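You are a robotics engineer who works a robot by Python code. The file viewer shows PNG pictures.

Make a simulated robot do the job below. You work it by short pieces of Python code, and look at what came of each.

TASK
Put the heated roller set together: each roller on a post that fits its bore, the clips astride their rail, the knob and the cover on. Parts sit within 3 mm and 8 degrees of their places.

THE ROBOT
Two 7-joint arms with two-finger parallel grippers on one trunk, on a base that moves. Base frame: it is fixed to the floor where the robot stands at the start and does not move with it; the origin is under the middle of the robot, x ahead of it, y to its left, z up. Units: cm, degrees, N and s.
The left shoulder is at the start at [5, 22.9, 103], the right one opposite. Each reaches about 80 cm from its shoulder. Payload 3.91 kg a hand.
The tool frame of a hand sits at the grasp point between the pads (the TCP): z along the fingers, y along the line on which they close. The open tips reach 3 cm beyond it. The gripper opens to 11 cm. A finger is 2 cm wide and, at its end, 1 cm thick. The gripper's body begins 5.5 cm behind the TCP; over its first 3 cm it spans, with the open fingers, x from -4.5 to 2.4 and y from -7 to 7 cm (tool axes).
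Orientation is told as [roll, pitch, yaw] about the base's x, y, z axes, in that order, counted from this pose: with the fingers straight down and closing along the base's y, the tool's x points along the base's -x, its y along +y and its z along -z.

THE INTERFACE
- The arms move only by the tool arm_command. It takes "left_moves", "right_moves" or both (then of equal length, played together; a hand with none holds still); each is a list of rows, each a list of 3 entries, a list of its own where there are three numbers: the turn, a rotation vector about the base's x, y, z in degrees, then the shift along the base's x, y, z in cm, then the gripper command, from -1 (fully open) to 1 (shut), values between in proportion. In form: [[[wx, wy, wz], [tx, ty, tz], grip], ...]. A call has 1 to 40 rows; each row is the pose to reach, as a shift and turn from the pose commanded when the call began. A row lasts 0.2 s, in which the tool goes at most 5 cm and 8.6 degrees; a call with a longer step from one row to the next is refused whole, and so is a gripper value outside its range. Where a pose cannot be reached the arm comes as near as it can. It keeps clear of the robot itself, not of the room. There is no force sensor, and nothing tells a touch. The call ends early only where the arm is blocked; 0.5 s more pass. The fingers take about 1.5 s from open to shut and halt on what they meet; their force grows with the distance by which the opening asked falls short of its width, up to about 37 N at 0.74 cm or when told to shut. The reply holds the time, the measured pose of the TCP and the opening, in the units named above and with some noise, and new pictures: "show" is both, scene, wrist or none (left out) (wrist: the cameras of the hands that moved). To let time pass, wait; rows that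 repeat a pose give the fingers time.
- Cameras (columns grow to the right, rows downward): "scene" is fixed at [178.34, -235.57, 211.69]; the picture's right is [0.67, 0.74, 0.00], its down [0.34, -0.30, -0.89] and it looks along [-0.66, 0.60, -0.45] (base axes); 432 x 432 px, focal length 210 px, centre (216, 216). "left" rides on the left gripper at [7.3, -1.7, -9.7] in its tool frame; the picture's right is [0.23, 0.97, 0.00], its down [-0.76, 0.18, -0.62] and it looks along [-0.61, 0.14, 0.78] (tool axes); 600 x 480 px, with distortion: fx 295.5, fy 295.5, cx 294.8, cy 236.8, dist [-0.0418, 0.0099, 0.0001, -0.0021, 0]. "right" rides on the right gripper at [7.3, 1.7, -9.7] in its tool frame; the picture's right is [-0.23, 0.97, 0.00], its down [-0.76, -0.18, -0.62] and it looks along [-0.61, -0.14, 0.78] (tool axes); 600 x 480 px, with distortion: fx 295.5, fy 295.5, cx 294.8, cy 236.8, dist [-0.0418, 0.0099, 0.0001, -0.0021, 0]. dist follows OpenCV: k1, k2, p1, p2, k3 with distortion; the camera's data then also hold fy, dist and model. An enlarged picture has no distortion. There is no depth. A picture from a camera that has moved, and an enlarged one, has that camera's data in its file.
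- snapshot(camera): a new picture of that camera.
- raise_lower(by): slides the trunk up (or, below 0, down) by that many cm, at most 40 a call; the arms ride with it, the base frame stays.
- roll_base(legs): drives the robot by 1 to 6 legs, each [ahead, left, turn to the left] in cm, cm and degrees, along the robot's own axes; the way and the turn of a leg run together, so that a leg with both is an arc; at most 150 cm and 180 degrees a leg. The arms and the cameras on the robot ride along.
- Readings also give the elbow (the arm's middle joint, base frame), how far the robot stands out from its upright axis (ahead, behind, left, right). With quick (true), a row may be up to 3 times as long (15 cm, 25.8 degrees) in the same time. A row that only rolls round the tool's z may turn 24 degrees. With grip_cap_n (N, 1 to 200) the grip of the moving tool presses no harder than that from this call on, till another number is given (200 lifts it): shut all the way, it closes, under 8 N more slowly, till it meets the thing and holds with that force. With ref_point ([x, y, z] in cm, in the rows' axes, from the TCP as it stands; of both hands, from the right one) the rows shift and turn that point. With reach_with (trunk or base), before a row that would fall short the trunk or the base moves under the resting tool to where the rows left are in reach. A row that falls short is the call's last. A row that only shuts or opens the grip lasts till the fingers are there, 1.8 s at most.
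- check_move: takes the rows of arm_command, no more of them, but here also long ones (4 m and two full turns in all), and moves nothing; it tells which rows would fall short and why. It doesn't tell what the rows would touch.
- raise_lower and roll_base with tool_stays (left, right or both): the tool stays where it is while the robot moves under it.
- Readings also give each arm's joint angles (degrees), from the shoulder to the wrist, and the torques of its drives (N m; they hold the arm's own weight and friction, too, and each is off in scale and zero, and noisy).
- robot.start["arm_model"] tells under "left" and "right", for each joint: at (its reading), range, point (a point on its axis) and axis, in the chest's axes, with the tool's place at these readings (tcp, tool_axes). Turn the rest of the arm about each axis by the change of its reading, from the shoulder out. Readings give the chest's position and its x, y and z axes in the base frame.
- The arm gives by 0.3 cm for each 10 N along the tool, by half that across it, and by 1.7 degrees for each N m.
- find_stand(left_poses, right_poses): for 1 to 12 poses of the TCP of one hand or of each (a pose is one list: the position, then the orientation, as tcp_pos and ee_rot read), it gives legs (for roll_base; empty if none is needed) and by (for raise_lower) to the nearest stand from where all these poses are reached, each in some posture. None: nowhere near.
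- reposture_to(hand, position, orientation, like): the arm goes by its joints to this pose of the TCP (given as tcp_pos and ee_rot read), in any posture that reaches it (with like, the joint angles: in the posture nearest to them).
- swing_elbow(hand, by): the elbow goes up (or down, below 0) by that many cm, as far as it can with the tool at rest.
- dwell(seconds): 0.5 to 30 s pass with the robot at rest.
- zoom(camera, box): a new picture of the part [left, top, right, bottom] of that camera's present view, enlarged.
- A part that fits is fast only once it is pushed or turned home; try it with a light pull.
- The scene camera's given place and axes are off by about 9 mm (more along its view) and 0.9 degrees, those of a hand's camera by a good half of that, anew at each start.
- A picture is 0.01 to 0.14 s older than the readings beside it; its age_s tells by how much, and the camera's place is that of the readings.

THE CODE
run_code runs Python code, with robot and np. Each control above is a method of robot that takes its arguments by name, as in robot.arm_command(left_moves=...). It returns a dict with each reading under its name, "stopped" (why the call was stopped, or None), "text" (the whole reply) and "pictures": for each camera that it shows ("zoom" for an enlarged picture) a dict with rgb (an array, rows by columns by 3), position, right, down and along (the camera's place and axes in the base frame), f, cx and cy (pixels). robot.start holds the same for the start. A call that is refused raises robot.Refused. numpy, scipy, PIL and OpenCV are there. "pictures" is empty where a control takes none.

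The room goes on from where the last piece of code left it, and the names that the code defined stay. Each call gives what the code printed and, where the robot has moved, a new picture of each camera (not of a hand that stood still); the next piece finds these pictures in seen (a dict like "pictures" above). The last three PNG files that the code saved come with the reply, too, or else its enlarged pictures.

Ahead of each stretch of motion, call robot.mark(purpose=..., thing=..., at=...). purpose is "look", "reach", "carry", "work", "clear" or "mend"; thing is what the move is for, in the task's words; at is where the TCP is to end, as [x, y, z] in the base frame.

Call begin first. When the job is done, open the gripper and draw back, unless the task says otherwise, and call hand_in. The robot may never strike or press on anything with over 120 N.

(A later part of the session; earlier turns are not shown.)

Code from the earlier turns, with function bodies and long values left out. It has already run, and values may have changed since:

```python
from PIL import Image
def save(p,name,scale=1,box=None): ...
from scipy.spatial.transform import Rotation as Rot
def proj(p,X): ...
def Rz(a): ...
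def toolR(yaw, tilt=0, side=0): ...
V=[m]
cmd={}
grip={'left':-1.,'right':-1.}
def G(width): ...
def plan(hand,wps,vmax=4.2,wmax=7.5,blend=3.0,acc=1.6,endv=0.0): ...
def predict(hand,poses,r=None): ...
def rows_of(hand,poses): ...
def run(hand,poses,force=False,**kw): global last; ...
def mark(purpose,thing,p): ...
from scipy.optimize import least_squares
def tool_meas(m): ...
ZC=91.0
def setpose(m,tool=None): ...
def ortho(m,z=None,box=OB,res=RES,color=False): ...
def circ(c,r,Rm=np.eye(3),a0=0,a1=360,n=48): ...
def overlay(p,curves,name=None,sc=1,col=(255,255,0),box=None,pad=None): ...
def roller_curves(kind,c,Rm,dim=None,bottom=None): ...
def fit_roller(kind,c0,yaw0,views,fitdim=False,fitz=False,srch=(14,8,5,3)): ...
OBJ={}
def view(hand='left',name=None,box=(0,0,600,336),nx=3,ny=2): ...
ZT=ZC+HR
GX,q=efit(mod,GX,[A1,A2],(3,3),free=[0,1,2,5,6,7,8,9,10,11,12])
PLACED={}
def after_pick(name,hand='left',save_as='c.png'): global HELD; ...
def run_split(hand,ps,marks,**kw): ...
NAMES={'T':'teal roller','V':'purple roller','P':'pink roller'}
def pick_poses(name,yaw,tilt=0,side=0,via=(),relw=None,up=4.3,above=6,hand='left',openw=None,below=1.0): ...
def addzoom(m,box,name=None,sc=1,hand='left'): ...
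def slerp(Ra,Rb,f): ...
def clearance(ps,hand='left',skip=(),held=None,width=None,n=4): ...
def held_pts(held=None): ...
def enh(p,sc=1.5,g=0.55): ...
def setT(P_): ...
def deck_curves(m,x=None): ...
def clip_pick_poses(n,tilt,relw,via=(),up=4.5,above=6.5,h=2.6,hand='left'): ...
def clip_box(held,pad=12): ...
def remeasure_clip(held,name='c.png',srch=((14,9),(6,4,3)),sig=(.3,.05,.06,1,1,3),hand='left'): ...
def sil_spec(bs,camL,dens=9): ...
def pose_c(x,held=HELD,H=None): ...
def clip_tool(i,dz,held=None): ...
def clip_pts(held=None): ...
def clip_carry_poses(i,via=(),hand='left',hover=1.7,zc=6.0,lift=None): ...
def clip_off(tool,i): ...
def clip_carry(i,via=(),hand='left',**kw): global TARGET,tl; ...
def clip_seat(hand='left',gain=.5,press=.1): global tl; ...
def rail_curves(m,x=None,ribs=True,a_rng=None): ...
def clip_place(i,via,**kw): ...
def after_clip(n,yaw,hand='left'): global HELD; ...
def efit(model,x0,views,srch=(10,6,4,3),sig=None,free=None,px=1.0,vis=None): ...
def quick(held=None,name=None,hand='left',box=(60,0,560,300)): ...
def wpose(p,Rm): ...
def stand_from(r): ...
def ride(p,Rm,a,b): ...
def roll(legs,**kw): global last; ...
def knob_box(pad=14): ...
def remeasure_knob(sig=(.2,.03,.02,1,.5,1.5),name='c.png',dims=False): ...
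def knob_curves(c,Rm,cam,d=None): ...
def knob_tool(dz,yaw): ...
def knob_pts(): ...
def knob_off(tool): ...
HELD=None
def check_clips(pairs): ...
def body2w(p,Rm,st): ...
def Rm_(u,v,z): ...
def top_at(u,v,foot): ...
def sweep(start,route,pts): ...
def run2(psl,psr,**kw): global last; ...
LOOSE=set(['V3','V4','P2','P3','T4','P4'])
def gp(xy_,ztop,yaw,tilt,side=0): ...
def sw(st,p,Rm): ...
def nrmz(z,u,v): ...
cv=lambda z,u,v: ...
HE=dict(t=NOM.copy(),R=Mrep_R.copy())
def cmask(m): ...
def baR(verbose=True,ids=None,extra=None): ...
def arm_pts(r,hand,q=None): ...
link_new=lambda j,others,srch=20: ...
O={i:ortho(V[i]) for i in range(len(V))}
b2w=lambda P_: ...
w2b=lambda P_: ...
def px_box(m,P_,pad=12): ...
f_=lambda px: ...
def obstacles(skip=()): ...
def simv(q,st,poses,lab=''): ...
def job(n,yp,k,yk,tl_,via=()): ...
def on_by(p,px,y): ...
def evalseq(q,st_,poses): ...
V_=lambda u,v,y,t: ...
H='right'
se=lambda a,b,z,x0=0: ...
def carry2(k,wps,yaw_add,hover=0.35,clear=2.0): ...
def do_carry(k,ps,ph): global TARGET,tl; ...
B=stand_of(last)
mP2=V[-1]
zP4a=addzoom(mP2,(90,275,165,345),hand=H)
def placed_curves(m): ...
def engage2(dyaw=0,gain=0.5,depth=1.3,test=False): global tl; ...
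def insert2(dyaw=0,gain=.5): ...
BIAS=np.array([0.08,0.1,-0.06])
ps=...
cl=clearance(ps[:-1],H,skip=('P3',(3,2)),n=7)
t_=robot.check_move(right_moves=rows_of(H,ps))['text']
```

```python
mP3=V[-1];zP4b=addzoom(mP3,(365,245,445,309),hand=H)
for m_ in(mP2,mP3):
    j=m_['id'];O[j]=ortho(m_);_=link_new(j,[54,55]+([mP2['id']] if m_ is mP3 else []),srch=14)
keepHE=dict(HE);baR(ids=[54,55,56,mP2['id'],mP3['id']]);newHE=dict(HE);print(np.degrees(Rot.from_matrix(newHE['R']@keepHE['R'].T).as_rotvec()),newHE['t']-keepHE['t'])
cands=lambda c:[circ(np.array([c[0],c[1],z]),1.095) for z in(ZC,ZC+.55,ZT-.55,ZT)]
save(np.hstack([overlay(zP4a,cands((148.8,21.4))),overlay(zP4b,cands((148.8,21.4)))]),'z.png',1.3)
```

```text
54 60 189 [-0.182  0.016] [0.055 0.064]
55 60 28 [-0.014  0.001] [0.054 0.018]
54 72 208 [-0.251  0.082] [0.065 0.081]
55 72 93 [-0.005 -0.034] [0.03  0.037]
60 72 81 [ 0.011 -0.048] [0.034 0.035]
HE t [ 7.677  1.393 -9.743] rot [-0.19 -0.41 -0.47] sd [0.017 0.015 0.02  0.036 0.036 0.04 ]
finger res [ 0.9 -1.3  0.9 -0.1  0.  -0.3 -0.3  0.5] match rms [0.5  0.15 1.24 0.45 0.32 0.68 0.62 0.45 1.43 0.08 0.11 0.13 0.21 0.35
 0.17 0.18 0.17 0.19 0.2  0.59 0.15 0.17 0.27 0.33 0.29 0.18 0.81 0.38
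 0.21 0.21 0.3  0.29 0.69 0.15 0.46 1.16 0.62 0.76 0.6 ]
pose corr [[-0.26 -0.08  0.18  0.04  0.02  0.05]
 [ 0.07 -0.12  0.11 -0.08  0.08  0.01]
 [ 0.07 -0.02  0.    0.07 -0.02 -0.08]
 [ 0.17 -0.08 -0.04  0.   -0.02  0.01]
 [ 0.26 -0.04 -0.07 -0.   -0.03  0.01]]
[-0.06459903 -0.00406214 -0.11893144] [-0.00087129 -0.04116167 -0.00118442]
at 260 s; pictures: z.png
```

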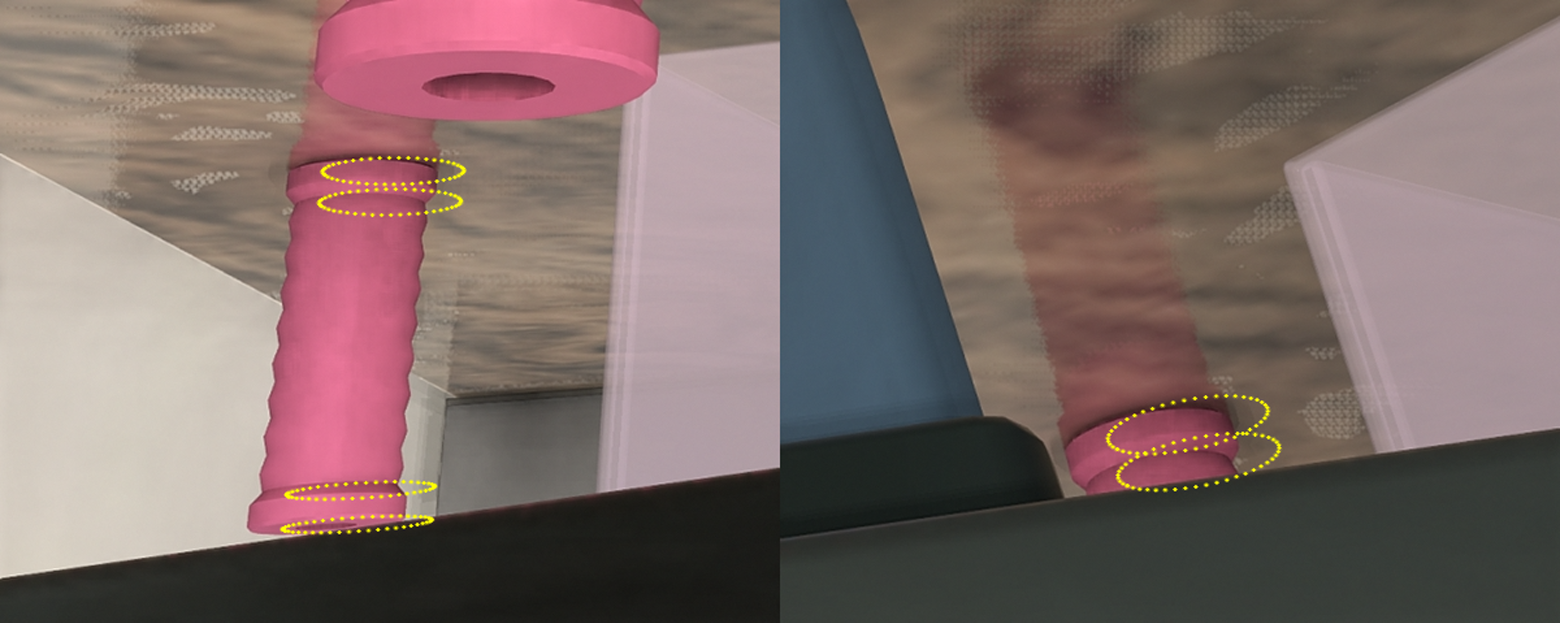

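```python
HE.update(keepHE)
for m_ in(V[54],V[55],V[56],mP2,mP3): setpose(m_,tool_meas(m_))
def fitP4(x):
    r=[]
    for z,pts in((zP4a,[(287,170,ZC+.1,1),(437,168,ZC+.1,-1),(247,527,ZT-.05,1),(405,515,ZT-.2,-1)]),(zP4b,[(1063-780,447,ZC+.05,1),(1232-780,413,ZC+.05,-1)])):
        d=x-z['position'][:2];d/=np.linalg.norm(d);n=np.array([d[1],-d[0]])
        for u_,v_,h_,s_ in pts: r+=list(proj(z,np.r_[x+s_*1.095*n,h_])[0]-np.array([u_,v_])/1.3)
    return r
o=least_squares(fitP4,[149.3,21.3]);print(o.x,np.round(o.fun,1));OBJ['P4'][:2]=o.x
p0,R0=cmd[H]
wps=[(p0+[0,0,4],R0),(np.array([137,0,107.]),toolR(80,20)),(np.array([124,12,109.]),toolR(130,20))]
ps,ph,Rt=carry2((3,1),wps,152-56,clear=2.0);cl=clearance(ps,H,held=held_pts(HELD),width=2.2,skip=('counter',),n=7)
print(ph,np.degrees(np.arctan2(-Rt[1,0],-Rt[0,0])),len(ps),predict(H,ps+[(ph-[0,0,5.5],Rt,1.)]),cl)
keep=cmd[H];cmd[H]=(ph,Rt);c2=clearance([(ph+BIAS-[0,0,5.45],Rt,1.)],H,width=3.0,skip=((3,1),),n=6);print(c2);cmd[H]=keep
assert min([v[0] for v,k in cl if k[1]!=(3,1)])>1.2 and min([v[0] for v,k in cl+c2 if k[1]=='bottle']+[9])>2
do_carry((3,1),ps,ph)
```

```text
[149.09979981  21.13147187] [ 3.7  2.3 -1.5  3.4  3.2 -1.9 -1.3 -6.9  2.1  0.  -6.1  1.6]
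[106.04489001  13.52158085 108.01243388] 152.33675895752333 21 {'err': np.float64(0.01), 'elbow_v': np.float64(23.6), 'elbow_z': np.float64(126.5), 'margin': array([57., 54., 29.,  5., 53., 12., 40.]), 'q': array([  97.9,   65.6, -115.6,   69.7,  -96.6,   60.1, -129.5]), 'n': 22} [((0.7, 20), ('held', (3, 1))), ((2.51, 9), ('held', 'cover')), ((2.91, 15), ('camera', 'bottle')), ((2.99, 20), ('held', (2, 1))), ((3.16, 19), ('held', (3, 2))), ((3.57, 13), ('body', 'bottle')), ((4.15, 20), ('fingers', (3, 2)))]
[((1.24, 0), ('fingers', (3, 2))), ((2.2, 0), ('fingers', (2, 1))), ((2.81, 0), ('camera', 'bottle')), ((3.64, 0), ('fingers', 'deck')), ((4.39, 0), ('fingers', 'base')), ((4.41, 0), ('fingers', (2, 2)))]
t 264.8 rows 21 tcp [106.28  13.63 108.05] dp [0.23 0.1  0.04] dw [ 0.2  0.1 -0.1] grip 2.13 q [101.9, 67.7, -111.1, 72.0, -98.2, 68.0, -130.7] elbow [141.  17. 129.] stopped None
loc [ 0.028 -0.047 -0.052 -0.01   0.053 -0.054] {'n': 275, 'med': 0.32, 'inl': 0.88, 'sd': [0.013, 0.011, 0.013, 0.042, 0.047, 0.034]}
tool-cmd [ 0.293  0.118 -0.097] [ 0.09  0.13 -0.19]
held [-0.315 -0.004  1.082  0.    -0.042  0.242] {'med': 0.17, 'inl': 0.94}
bottom-post [0.206 0.014 0.307] above deck 5.34 lean [0.13 0.04] yaw 95.85
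at 265 s; pictures: scene, right, m.png, c.png
```

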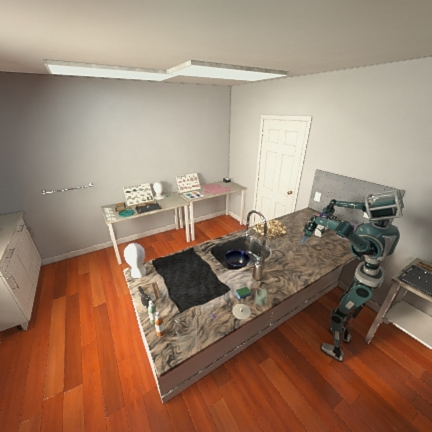

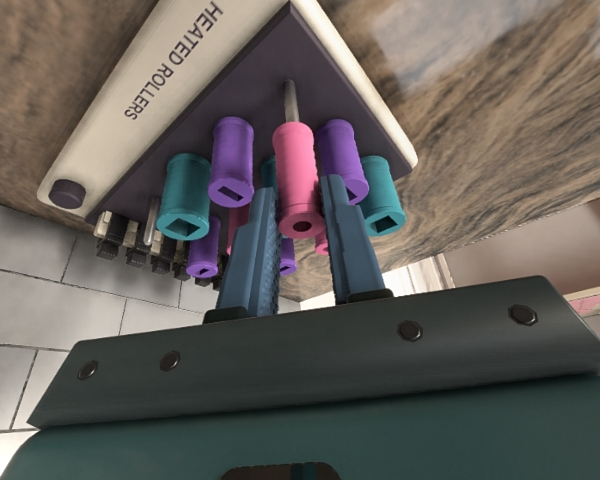

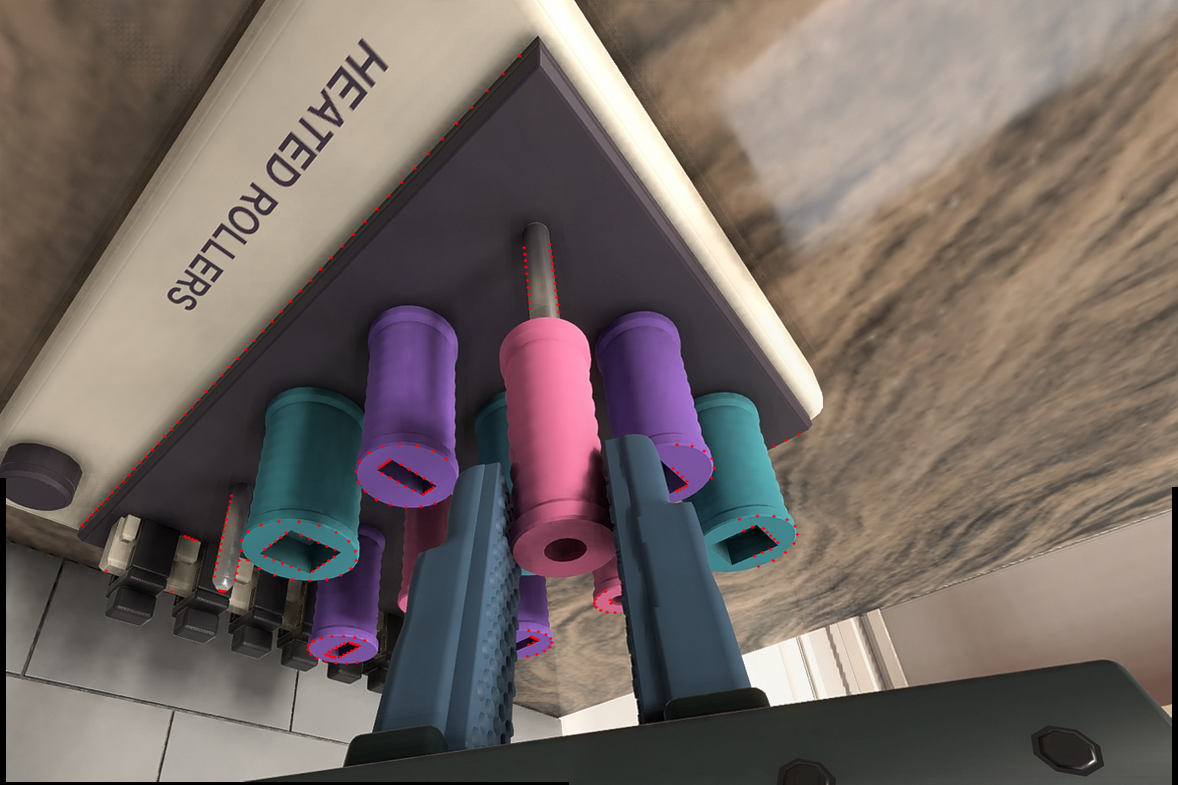

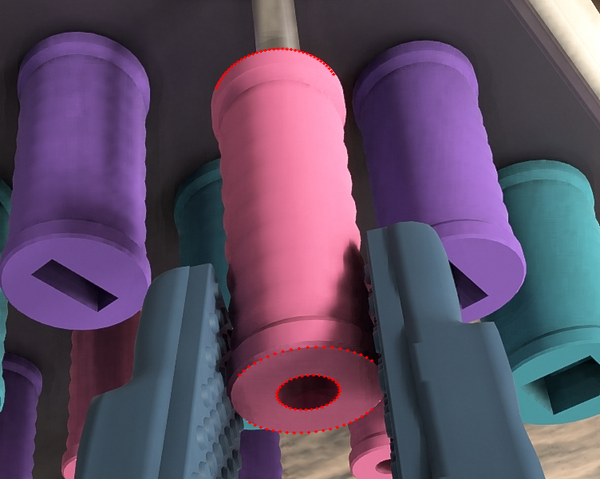

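```python
print(insert2(0,.5))
```

```text
t 266.1 rows 5 tcp [106.14  13.6  106.21] dp [ 0.21  0.09 -0.18] dw [-0.  -0.1 -0.1] grip 2.13 q [99.6, 67.0, -111.3, 71.0, -98.1, 65.7, -130.4] elbow [141.  17. 129.] stopped None
loc [-0.028 -0.015  0.022 -0.     0.086 -0.084] {'n': 256, 'med': 0.34, 'inl': 0.88, 'sd': [0.012, 0.013, 0.012, 0.041, 0.048, 0.035]}
tool-cmd [ 0.196  0.119 -0.179] [-0.03  0.07 -0.19]
held [-0.318 -0.005  1.087  0.    -0.039  0.268] {'med': 0.15, 'inl': 0.95}
bottom-post [ 0.001  0.011 -1.404] above deck 3.63 lean [0.04 0.04] yaw 95.85
[11.64, -1.65, 5.87, -0.66, -0.26, -0.32, 0.0]
bottom-post [ 0.001  0.011 -1.404] above deck 3.63 lean [0.04 0.04] yaw 95.85
t 267.6 rows 6 tcp [105.98  13.55 102.64] dp [ 0.05  0.04 -0.  ] dw [ 0.  -0.2 -0.1] grip 2.13 q [94.9, 65.8, -111.8, 69.2, -97.9, 60.9, -129.7] elbow [140.  17. 128.] stopped None
loc [-0.029  0.038  0.018 -0.027  0.065 -0.041] {'n': 137, 'med': 0.23, 'inl': 0.9, 'sd': [0.011, 0.026, 0.016, 0.049, 0.056, 0.036]}
tool-cmd [ 0.14   0.156 -0.039] [-0.09 -0.13 -0.2 ]
held [-0.321 -0.005  1.091  0.    -0.092  0.314] {'med': 0.12, 'inl': 0.95}
bottom-post [-0.033  0.036 -5.014] above deck 0.01 lean [-0.17  0.16] yaw 95.86
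[12.11, -1.3, 6.27, -1.37, -0.43, -0.81, 0.01]
True
at 268 s; pictures: scene, right, m.png, c.png
```

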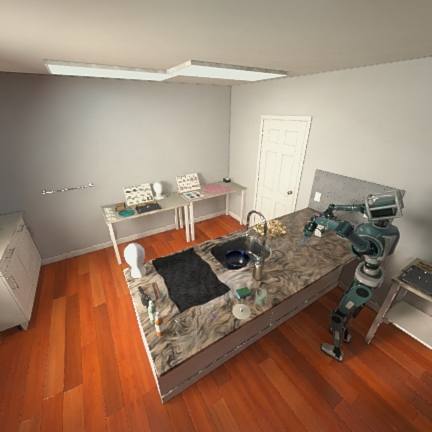

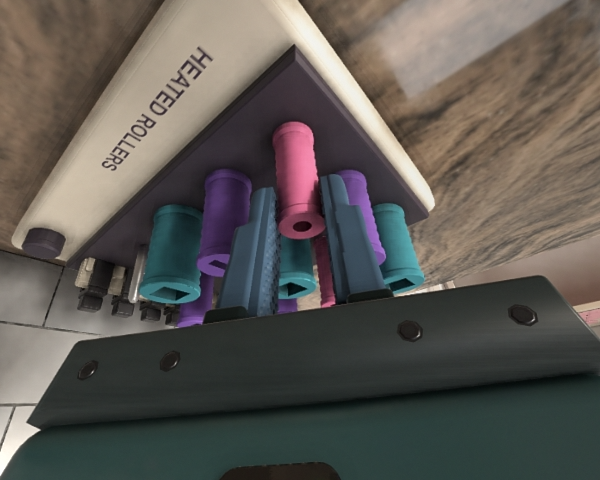

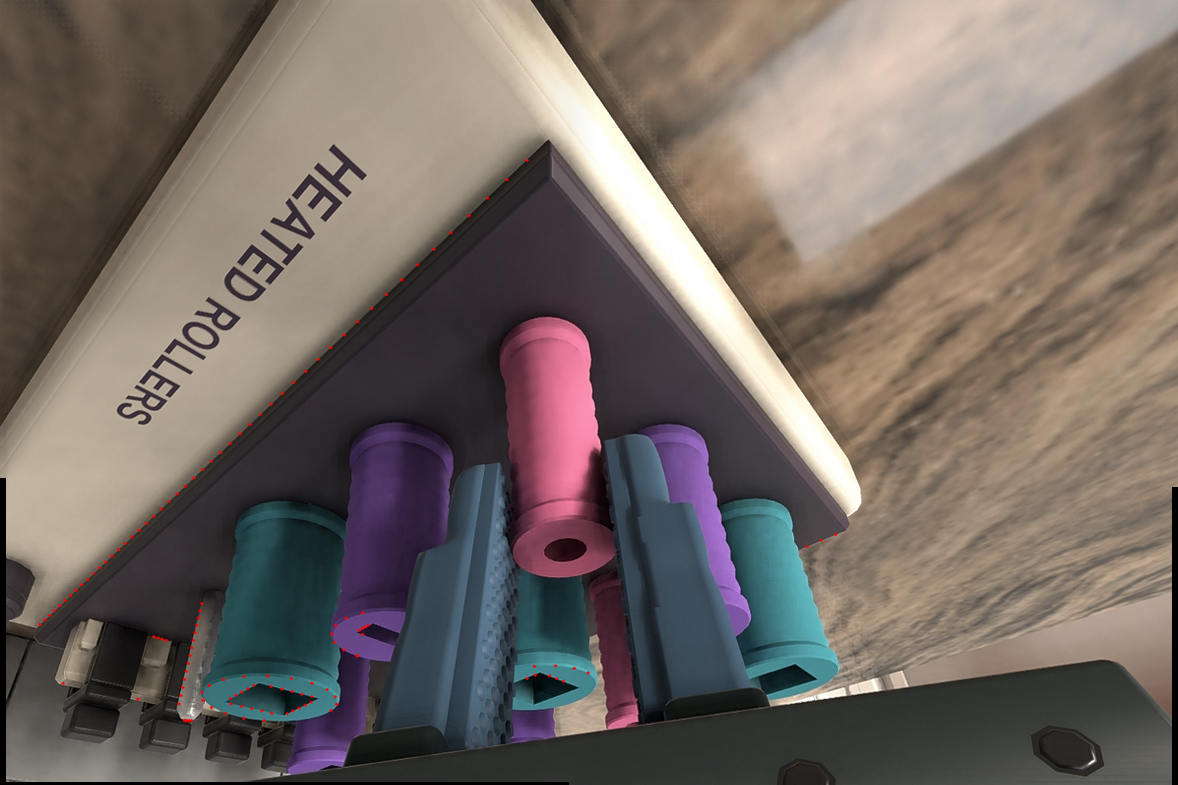

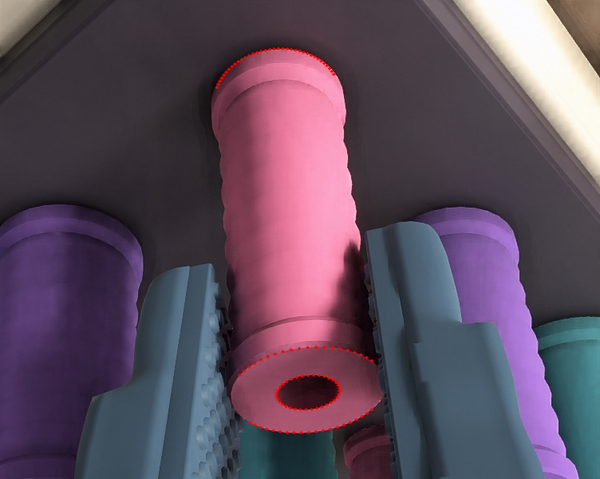

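```python
PLACED[(3,1)]='P';BIAS=np.array([0.12,0.11,-0.07])
for yw,tl_ in((30,25),(45,25),(60,25)):
    ps,pg,Rg=pick_poses('P4',yw,tl_,via=[((122,17,107.),toolR(128,22)),((137,20,106.5),toolR(yw+30,tl_))],relw=3.0,hand=H,above=5.5)
    print(yw,tl_,len(ps),predict(H,ps),clearance(ps[:-1],H,skip=('P4',(3,1)),n=6),robot.check_move(right_moves=rows_of(H,ps))['text'])
    q=predict(H,ps)['q'];_=simv(q,B,job('P4',yw,(3,4),140,tl_,[(135,23,yw+30)])[2:6])
```

```text
30 25 26 {'err': np.float64(0.01), 'elbow_v': np.float64(24.5), 'elbow_z': np.float64(122.0), 'margin': array([63., 20., 24., 18., 48.,  2., 42.]), 'q': array([ 106. ,  126. , -123. ,  123. , -115. ,  103.1,  -14.2]), 'n': 26} [((1.35, 1), ('fingers', (3, 2))), ((2.08, 1), ('fingers', (2, 1))), ((2.51, 24), ('camera', 'cover')), ((2.66, 15), ('fingers', 'handle')), ((2.71, 2), ('camera', 'bottle')), ((2.89, 19), ('fingers', 'cover'))] every row is in reach
P4 lift   [  99  127 -105  127 -105  111  -15] err 0.0 mg   4 sw 30.7 elbow [171.  23. 124.] zmin 122 vmax 23
via       [ 100  105  -98  112 -108  111  -42] err 0.0 mg   3 sw 37.4 elbow [159.  25. 126.] zmin 125 vmax 25
(3, 4)^   [  94   69  -98   44  -99   66 -147] err 0.0 mg   6 sw 58.0 elbow [141.  18. 128.] zmin 126 vmax 24
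(3, 4)    [  84   67  -99   41  -94   57 -147] err 0.0 mg  25 sw 58.5 elbow [141.  17. 125.] zmin 125 vmax 17
45 25 24 {'err': np.float64(0.01), 'elbow_v': np.float64(24.5), 'elbow_z': np.float64(122.0), 'margin': array([63., 18., 23., 13., 42.,  5., 42.]), 'q': array([ 105. ,  127.9, -123.7,  127.7, -121.8,  101.4,  -26.1]), 'n': 24} [((1.35, 1), ('fingers', (3, 2))), ((2.08, 1), ('fingers', (2, 1))), ((2.51, 22), ('camera', 'cover')), ((2.7, 17), ('fingers', 'cover')), ((2.71, 2), ('camera', 'bottle')), ((2.9, 13), ('fingers', 'handle'))] every row is in reach
P4 lift   [ 105  130 -108  132 -113  114  -30] err 0.0 mg   1 sw 28.4 elbow [172.  22. 122.] zmin 122 vmax 22
via       [ 106  109 -103  117 -114  110  -56] err 0.0 mg   2 sw 35.2 elbow [161.  25. 125.] zmin 123 vmax 25
(3, 4)^   [  98   69 -105   44  -95   65 -147] err 0.0 mg   9 sw 58.0 elbow [141.  18. 129.] zmin 125 vmax 25
(3, 4)    [  87   67 -106   41  -90   55 -147] err 0.0 mg  25 sw 58.5 elbow [141.  17. 126.] zmin 126 vmax 17
60 25 22 {'err': np.float64(0.01), 'elbow_v': np.float64(24.5), 'elbow_z': np.float64(121.9), 'margin': array([63., 15., 23.,  8., 35.,  8., 42.]), 'q': array([ 104. ,  131. , -124.4,  132.1, -128.9,   98.6,  -39.2]), 'n': 22} [((1.35, 1), ('fingers', (3, 2))), ((2.08, 1), ('fingers', (2, 1))), ((2.4, 20), ('fingers', 'cover')), ((2.71, 2), ('camera', 'bottle')), ((2.78, 20), ('camera', 'cover')), ((3.12, 12), ('fingers', 'handle'))] every row is in reach
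P4 lift   [ 104  133 -108  137 -119  110  -44] err 0.0 mg   5 sw 26.2 elbow [174.  21. 122.] zmin 122 vmax 22
via       [ 106  113 -101  122 -117  105  -70] err 0.0 mg   5 sw 33.2 elbow [163.  24. 124.] zmin 123 vmax 24
(3, 4)^   [  98   69 -106   44  -95   65 -147] err 0.0 mg  14 sw 58.0 elbow [141.  18. 129.] zmin 125 vmax 25
(3, 4)    [  87   66 -106   41  -90   55 -147] err 0.0 mg  25 sw 58.5 elbow [141.  17. 126.] zmin 126 vmax 17
at 268 s; pictures: scene
```

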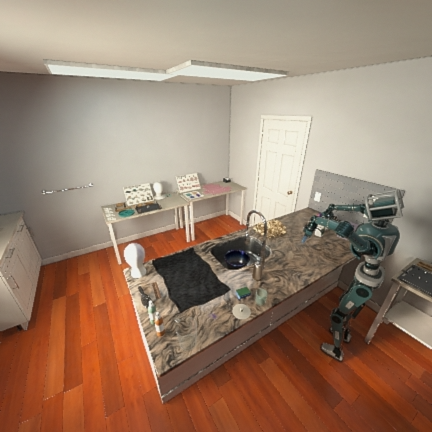

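```python
Rg=toolR(55,25);pg=gp(OBJ['P4'],ZT,55,25)[0];p0,R0=cmd[H];g0=grip[H]
pre=[(p0.copy(),R0,G(3.0))];grip[H]=G(3.0)
ps=pre+plan(H,[(p0+[0,0,4.3],R0,G(3.0),3),(np.array([122,17,107.]),toolR(128,22),G(3.8)),(np.array([137,19,106.8]),toolR(85,25),G(3.8)),(pg+[0,0,6],Rg,G(3.8))],blend=2.0);grip[H]=g0
print(len(ps),clearance(ps,H,skip=((3,1),),n=5))
run_split(H,ps,[(0,'clear',NAMES['P']),(1,'reach',NAMES['P'])])
m=view(H,box=(60,0,560,300),nx=2,ny=2);c=np.r_[OBJ['P4'][:2],ZT]
z=addzoom(m,px_box(m,np.vstack([circ(c,2.2),circ(c-[0,0,6],2.2)])),hand=H)
x,q=fit_roller('P',c,0,[z],srch=(40,20,8,5,3));print(x[:3],q)
overlay(z,roller_curves('P',x[:3],np.eye(3))+[circ(x[:3]-[0,0,6],1.095)],'c.png',1.4)
```

```text
18 [((1.35, 1), ('fingers', (3, 2))), ((2.08, 1), ('fingers', (2, 1))), ((2.71, 2), ('camera', 'bottle')), ((3.07, 15), ('fingers', 'cover')), ((3.64, 12), ('fingers', 'handle'))]
t 268.1 rows 1 tcp [105.95  13.53 102.65] dp [0.02 0.02 0.01] dw [-0.1 -0.2 -0.1] grip 3.01 q [94.9, 65.8, -111.8, 69.3, -98.0, 60.9, -129.6] elbow [140.  17. 128.] stopped None
t 272.0 rows 17 tcp [148.67  20.47 104.27] dp [0.05 0.03 0.01] dw [-0.1  0.2  0.1] grip 3.72 q [86.7, 128.9, -102.5, 135.1, -113.0, 98.7, -33.3] elbow [172.  22. 128.] stopped None
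[149.23400327  21.26569884  97.4451224 ] {'n': 84, 'med': 0.12, 'inl': 0.82, 'sd': [0.004, 0.004]}
at 272 s; pictures: scene, right, c.png
```

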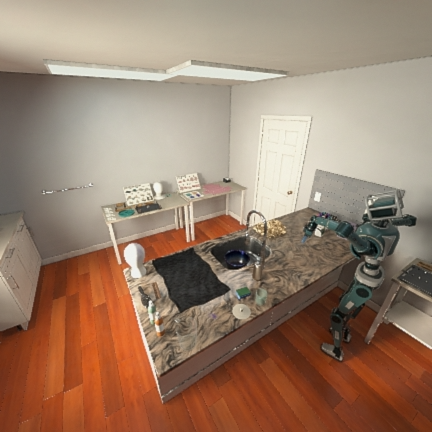

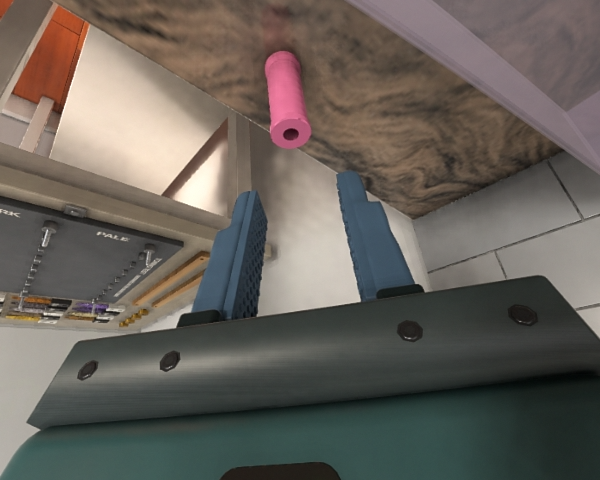

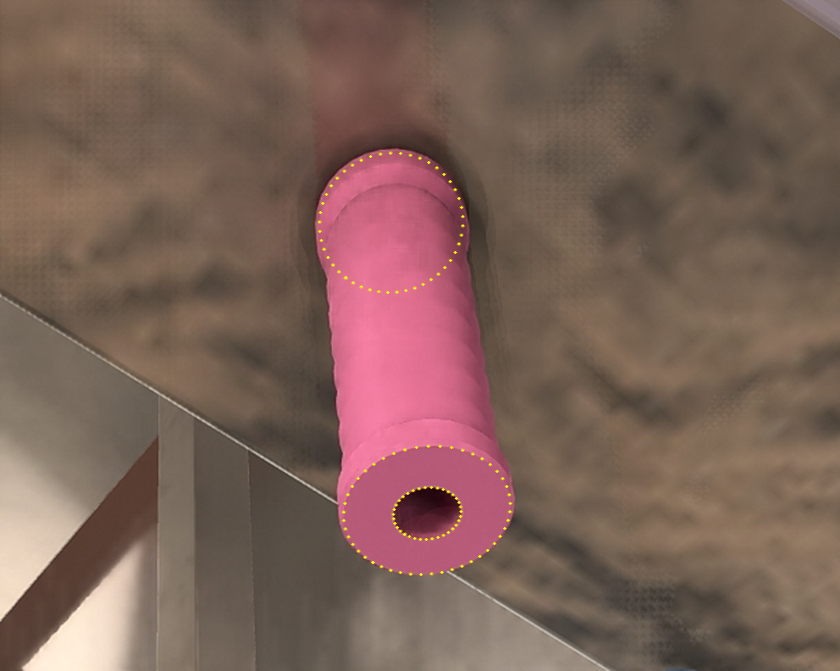

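```python
x2_,q=fit_roller('P',x[:3],0,[z],fitz=True,srch=(5,3));print(x2_[:3],q)
OBJ['P4'][:2]=(x[:2]+x2_[:2])/2
pg=gp(OBJ['P4'],ZT,55,25)[0]-[0.05,0.03,0]
ps=plan(H,[(pg+[0,0,4],Rg,None,2.5),(pg+[0,0,1],Rg,None,2.5),(pg,Rg,None,.6)],blend=1.5)+[(pg,Rg,1.0)]
print(len(ps),clearance(ps[:-1],H,n=4))
mark('reach',NAMES['P'],pg);run(H,ps);LOOSE.discard('P4');after_pick('P4',H)
```

```text
[149.20672388  21.2359301   97.4873665 ] {'n': 84, 'med': 0.12, 'inl': 0.82, 'sd': [0.028, 0.03, 0.042]}
6 [((0.78, 2), ('fingers', 'P4')), ((2.47, 4), ('camera', 'cover')), ((2.68, 4), ('fingers', 'cover')), ((3.28, 4), ('body', 'cover'))]
t 274.4 rows 6 tcp [148.9   20.38  98.12] dp [ 0.21 -0.15 -0.14] dw [-0.1  0.1 -0. ] grip 2.18 q [86.2, 124.2, -116.6, 130.8, -121.2, 88.3, -27.8] elbow [170.  23. 128.] stopped None
expected [-0.439  0.14   1.001]
held [-0.434  0.     0.915  0.     0.046  0.187] {'med': 0.13, 'inl': 0.97}
top in room [149.31  21.14  97.52] lean [0.07 0.18]
at 274 s; pictures: scene, right, c.png
```

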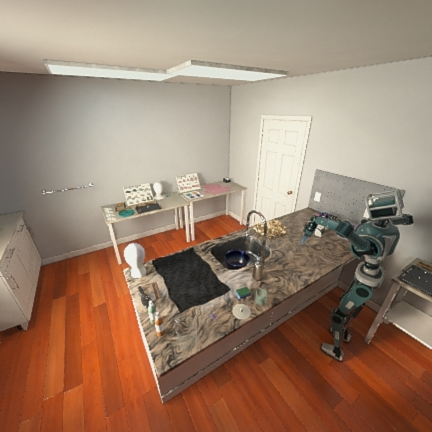

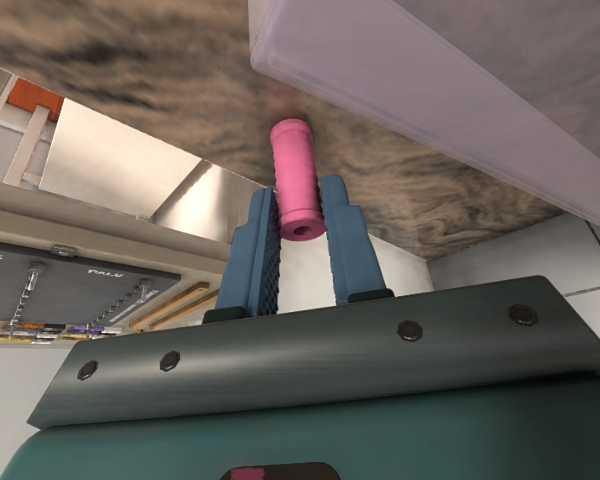

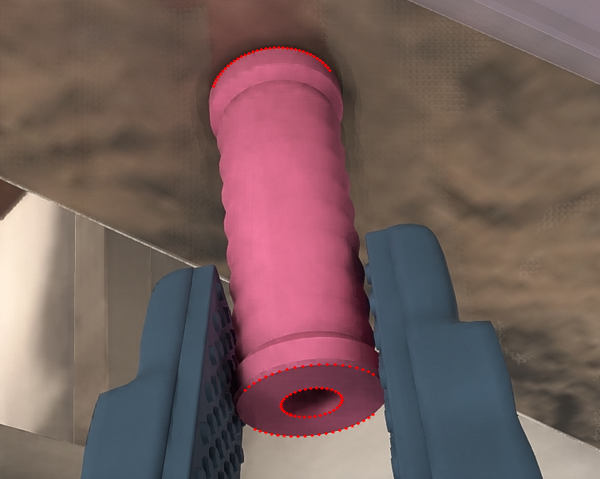

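```python
mP4=V[-1];zcc=addzoom(mP4,(235,0,355,96),hand=H);Image.fromarray(enh(zcc,1.6,.8)).save('z.png')
p0,R0=cmd[H]
wps=[(p0+[0,0,7],R0),(np.array([146,21,109.5]),toolR(62,25)),(np.array([128,25,110.5]),toolR(108,25))]
ps,ph,Rt=carry2((3,4),wps,142-55,clear=2.0);cl=clearance(ps,H,held=held_pts(HELD),width=2.2,skip=('counter',),n=7)
print(ph,np.degrees(np.arctan2(-Rt[1,0],-Rt[0,0])),len(ps),predict(H,ps+[(ph-[0,0,5.5],Rt,1.)]),cl)
keep=cmd[H];cmd[H]=(ph,Rt);c2=clearance([(ph+BIAS-[0,0,5.45],Rt,1.)],H,width=2.9,skip=((3,4),),n=6);print(c2);cmd[H]=keep
t_=robot.check_move(right_moves=rows_of(H,ps+[(ph-[0,0,5.5],Rt,1.)]))['text'];print(t_)
assert min([v[0] for v,k in cl if k[1]!=(3,4)])>1.2 and c2[0][0][0]>.25 and 'every row' in t_
do_carry((3,4),ps,ph)
```

```text
[105.97550548  30.15296666 107.7695066 ] 142.1768852248502 20 {'err': np.float64(0.01), 'elbow_v': np.float64(24.9), 'elbow_z': np.float64(124.8), 'margin': array([83., 18., 33.,  9., 44., 10., 23.]), 'q': array([  76.9,   67.2,  -88. ,   41.8,  -98.7,   57.3, -148.8]), 'n': 21} [((0.68, 19), ('held', (3, 4))), ((2.37, 8), ('held', 'handle')), ((2.55, 19), ('held', (3, 3))), ((2.94, 19), ('held', (2, 4))), ((3.1, 0), ('camera', 'cover')), ((3.39, 0), ('fingers', 'cover')), ((3.48, 19), ('fingers', (3, 3)))]
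[((0.36, 0), ('fingers', (3, 3))), ((1.7, 0), ('fingers', (2, 4))), ((2.34, 0), ('fingers', 'clip107')), ((2.65, 0), ('fingers', 'clip104')), ((3.21, 0), ('fingers', 'rail')), ((3.41, 0), ('fingers', 'deck'))]
every row is in reach
t 278.9 rows 20 tcp [106.    30.22 107.71] dp [ 0.02  0.07 -0.06] dw [0.2 0.  0.1] grip 2.18 q [78.6, 68.8, -77.0, 44.2, -107.0, 66.5, -150.0] elbow [141.  18. 126.] stopped None
loc [ 0.027  0.042  0.019 -0.066  0.021 -0.069] {'n': 262, 'med': 0.42, 'inl': 0.73, 'sd': [0.008, 0.011, 0.009, 0.051, 0.038, 0.05]}
tool-cmd [ 0.088  0.213 -0.067] [ 0.12  0.08 -0.1 ]
held [-0.437 -0.002  0.921  0.    -0.058  0.236] {'med': 0.15, 'inl': 0.95}
bottom-post [-0.044  0.113  0.35 ] above deck 5.38 lean [ 0.09 -0.02] yaw 86.94
at 279 s; pictures: scene, right, z.png, m.png, c.png
```

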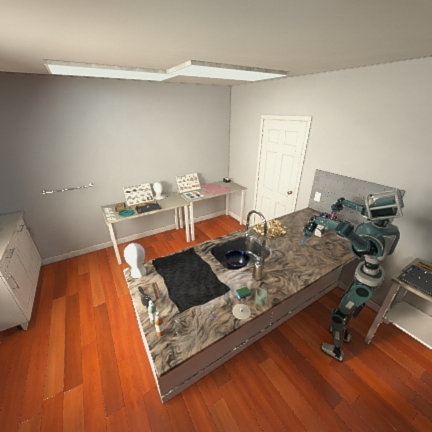

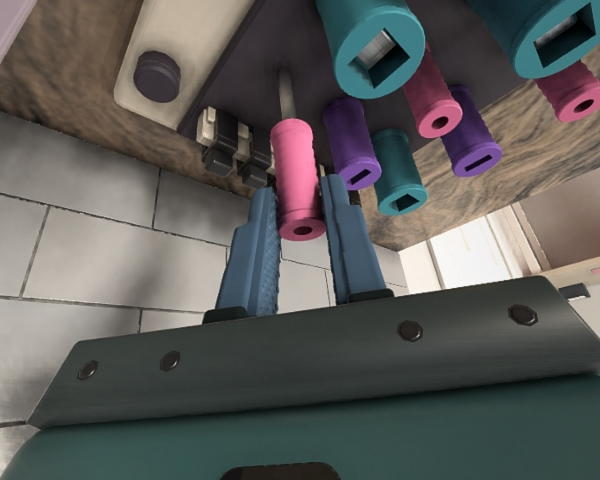

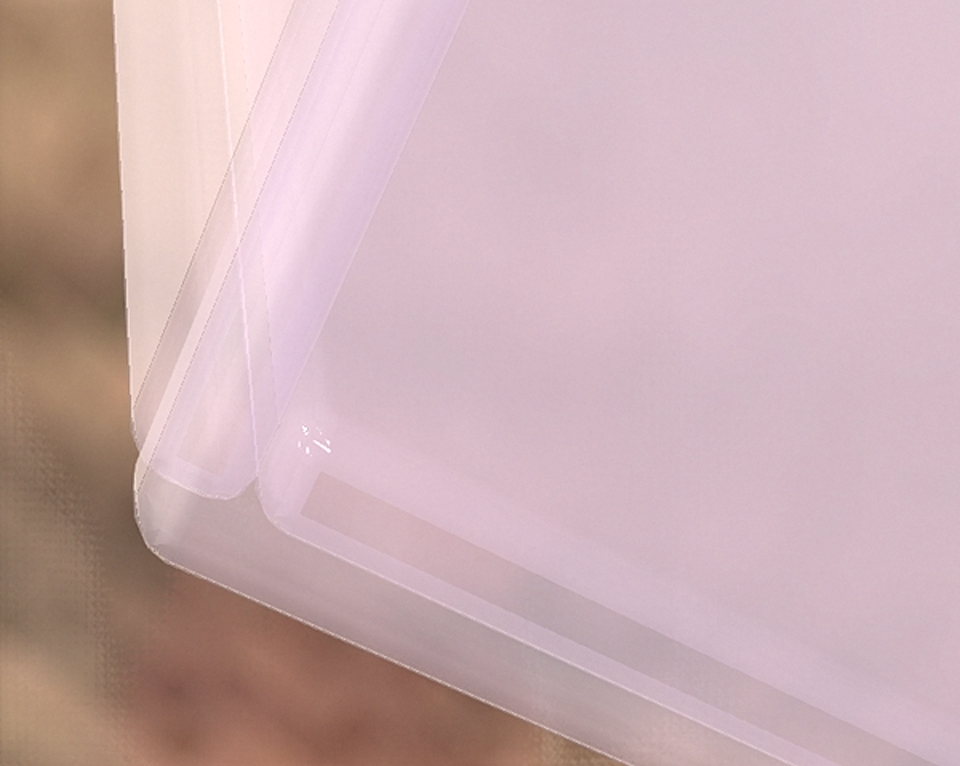

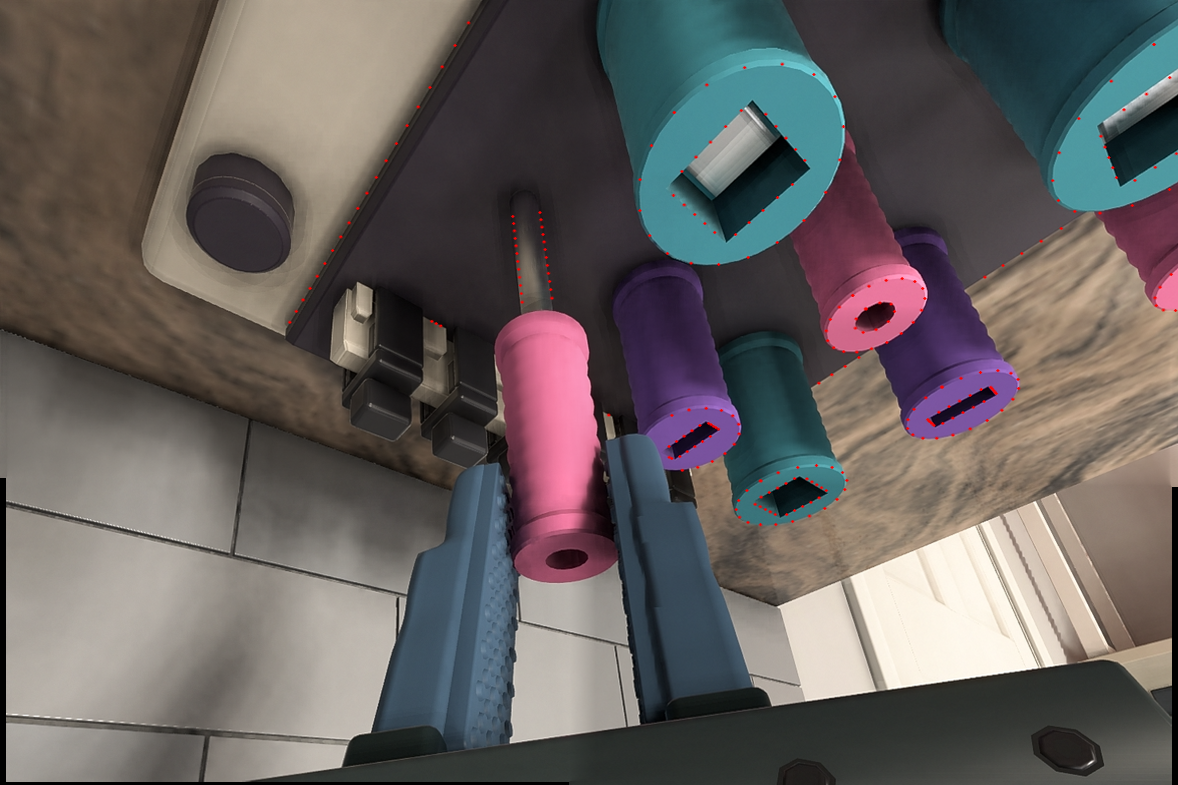

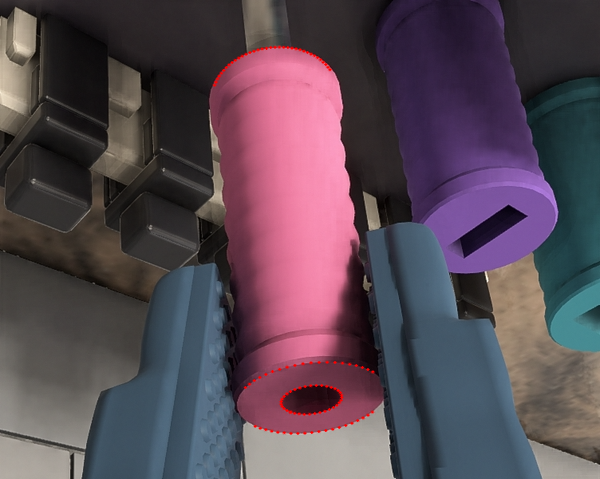

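```python
print(insert2(0,.6))
```

```text
t 280.3 rows 5 tcp [105.97  30.29 106.01] dp [-0.02  0.2  -0.11] dw [ 0.1 -0.1 -0.1] grip 2.18 q [76.4, 68.1, -77.2, 43.3, -106.1, 64.4, -149.8] elbow [141.  17. 125.] stopped None
loc [ 0.041  0.037 -0.027 -0.061  0.003  0.012] {'n': 228, 'med': 0.37, 'inl': 0.73, 'sd': [0.007, 0.009, 0.009, 0.053, 0.036, 0.047]}
tool-cmd [ 0.052  0.221 -0.123] [ 0.05 -0.08 -0.08]
held [-0.437 -0.002  0.922  0.    -0.029  0.262] {'med': 0.14, 'inl': 0.96}
bottom-post [-0.035  0.057 -1.356] above deck 3.67 lean [-0.12 -0.05] yaw 86.95
[10.85, 2.99, 4.36, 1.12, -0.12, -0.69, 0.06]
bottom-post [-0.035  0.057 -1.356] above deck 3.67 lean [-0.12 -0.05] yaw 86.95
t 281.7 rows 6 tcp [106.09  30.16 102.37] dp [0.09 0.07 0.04] dw [ 0.2 -0.  -0.1] grip 2.18 q [71.6, 66.7, -77.4, 41.3, -104.3, 59.5, -149.5] elbow [141.  17. 124.] stopped None
loc [-0.051  0.054 -0.005 -0.056  0.04   0.006] {'n': 172, 'med': 0.33, 'inl': 0.82, 'sd': [0.007, 0.006, 0.008, 0.052, 0.032, 0.049]}
tool-cmd [ 0.074  0.171 -0.005] [ 0.12  0.05 -0.1 ]
held [-0.44  -0.003  0.926  0.    -0.078  0.239] {'med': 0.12, 'inl': 0.93}
bottom-post [-0.036  0.016 -5.031] above deck -0.00 lean [ 0.06 -0.1 ] yaw 86.96
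[10.69, 2.57, 3.9, 0.65, 0.09, -0.54, 0.02]
True
at 282 s; pictures: scene, right, m.png, c.png
```

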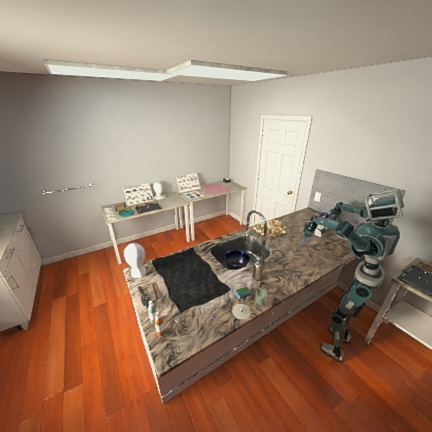

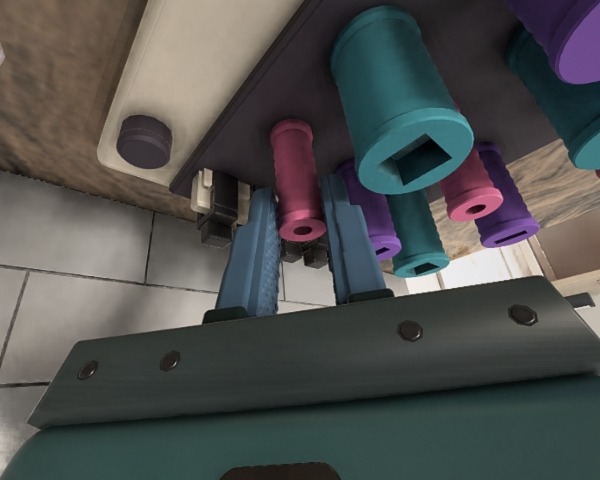

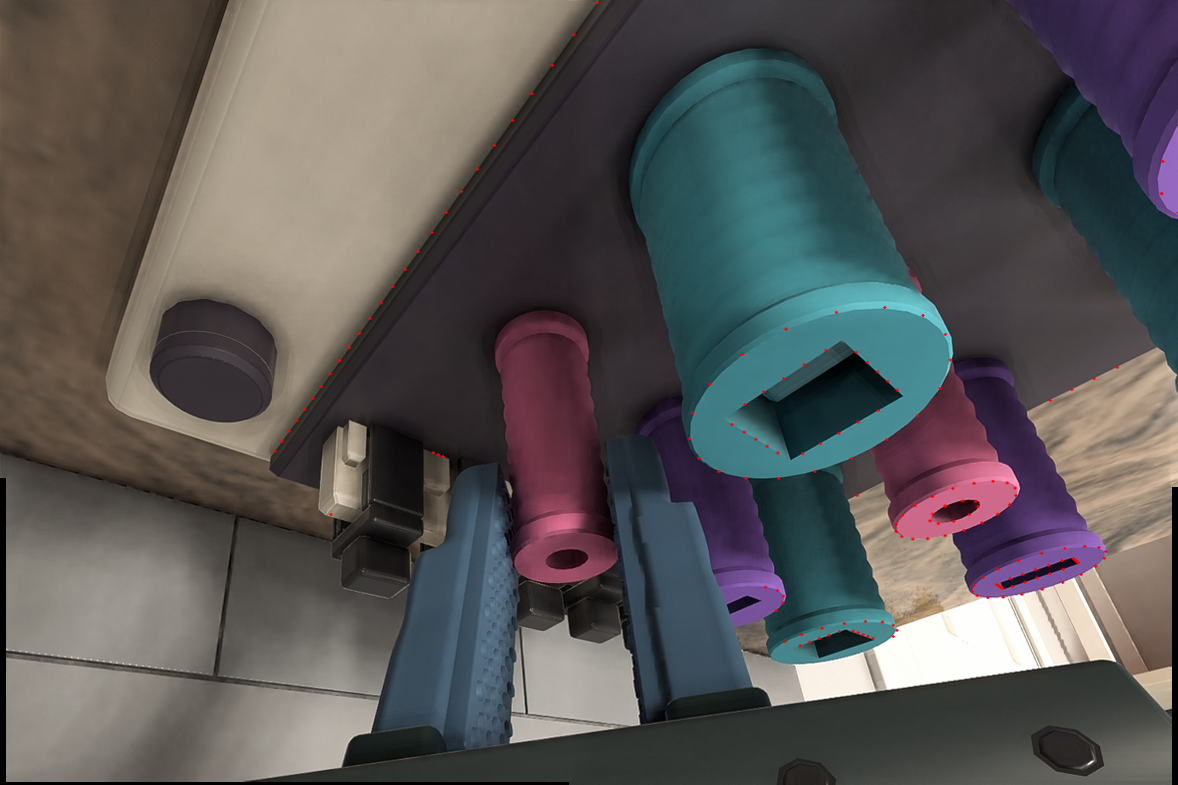

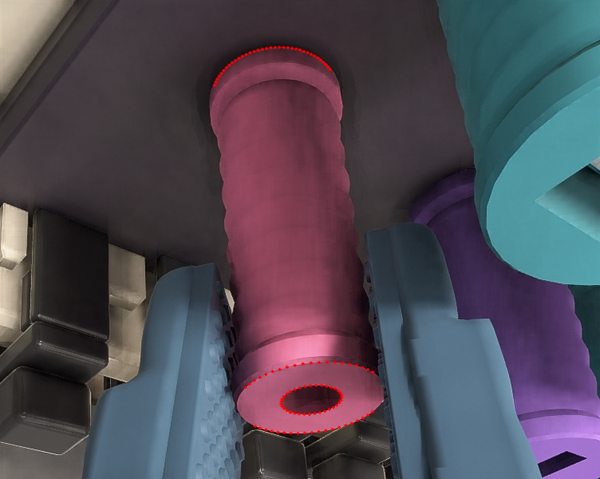

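```python
PLACED[(3,4)]='P';BIAS=np.array([0.08,0.15,-0.07])
CV=np.array([131.05,25.93,14.05]);CH=7.5;TC=-35
def cover_tool(c,zfoot,yaw,gap=0.3,off=0.15):
    """lowest corner of the pads gap above the cover's top, off beyond the bar's middle"""
    Rg=toolR(yaw,TC);low=Rg@np.array([-1,0,3.]);return np.array([c[0],c[1],zfoot+CH+gap])+Rz(yaw)@[off,0,0]-low,Rg
pg,Rg=cover_tool(CV,ZC,CV[2]);print(pg,Rg[:,2],Rg@np.array([-1,0,3.]),Rg@np.array([1,0,3.]),Rg@HE['t'],Rg@HE['R'][:,2])
p0,R0=cmd[H];g0=grip[H];pre=[(p0.copy(),R0,G(2.85))];grip[H]=G(2.85)
ps=pre+plan(H,[(p0+[0,0,4.3],R0,G(2.85),3),(np.array([118,28,109.5]),slerp(R0,Rg,.42),G(5)),(pg+[0,0,5],Rg,G(9))],blend=2.0);grip[H]=g0
print(len(ps),predict(H,ps),clearance(ps,H,skip=((3,4),),n=6));print(robot.check_move(right_moves=rows_of(H,ps))['text'])
DC=setT(np.array([[5.6,11.41,94.93]]))[0];print(DC)
q=predict(H,ps)['q'];_=simv(q,B,[('grip',(pg,Rg)),('lift',(pg+[0,0,12],Rg)),('over',cover_tool(DC,103.4,GX[2])),('on',cover_tool(DC,94.93,GX[2])),('off',cover_tool(DC,101,GX[2]))])
```

```text
[132.07011853  26.18528988 102.27615497] [-0.55641746 -0.13924632 -0.81915204] [-0.8746059  -0.2188746  -3.03103257] [-2.46389887 -0.6166033  -1.8838797 ] [-1.028895    1.22117175 12.38395532] [ 0.08553871 -0.11974423 -0.98911296]
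23 {'err': np.float64(0.0), 'elbow_v': np.float64(24.6), 'elbow_z': np.float64(123.9), 'margin': array([94., 20., 53., 38., 58., 44., 22.]), 'q': array([ 73.3, 126.9, -94.3, 105.7, -64.8,  39.1, -34.2]), 'n': 23} [((0.25, 0), ('fingers', (3, 3))), ((1.68, 0), ('fingers', (2, 4))), ((2.55, 0), ('fingers', 'clip107')), ((2.78, 0), ('fingers', 'clip104')), ((2.82, 19), ('fingers', 'handle')), ((3.42, 0), ('fingers', 'rail'))]
every row is in reach
[99.89171662 25.33586621 94.93      ]
grip      [  75  124 -103  104  -65   33  -37] err 0.0 mg  21 sw 40.9 elbow [169.  23. 131.] zmin 131 vmax 23
lift      [ 71 130 -80 106 -63  51 -31] err 0.0 mg  17 sw 39.8 elbow [172.  22. 134.] zmin 132 vmax 23
over      [  76   65  -52   41 -104   67  -15] err 0.0 mg  22 sw 58.6 elbow [140.  16. 125.] zmin 125 vmax 24
on        [ 64  63 -52  39 -99  57 -17] err 0.0 mg  37 sw 58.9 elbow [140.  16. 122.] zmin 122 vmax 17
off       [  72   65  -52   41 -103   64  -15] err 0.0 mg  38 sw 58.6 elbow [140.  17. 124.] zmin 123 vmax 17
at 282 s; pictures: scene
```

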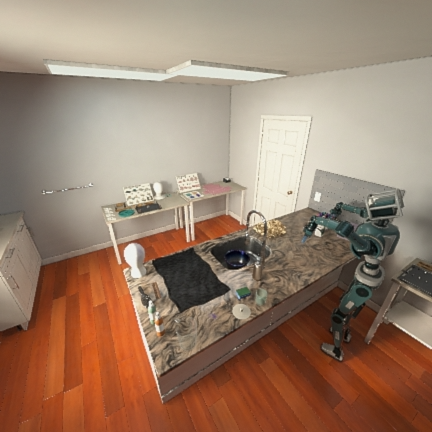

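```python
run_split(H,ps,[(0,'clear',NAMES['P']),(1,'reach','the cover')])
mC=view(H,'m.png');print(mC['position'].round(2))
```

```text
t 282.5 rows 1 tcp [106.06  30.1  102.23] dp [ 0.06  0.02 -0.1 ] dw [ 0.2 -0.  -0.1] grip 2.89 q [71.5, 66.6, -77.4, 41.2, -104.2, 59.3, -149.5] elbow [141.  17. 124.] stopped None
t 287.3 rows 22 tcp [132.17  26.24 107.37] dp [0.1  0.05 0.09] dw [-0.1 -0.1  0. ] grip 8.96 q [74.5, 127.4, -93.9, 105.8, -65.6, 40.7, -33.6] elbow [171.  23. 132.] stopped None
[131.13  27.54 119.71]
at 287 s; pictures: scene, right, m.png
```

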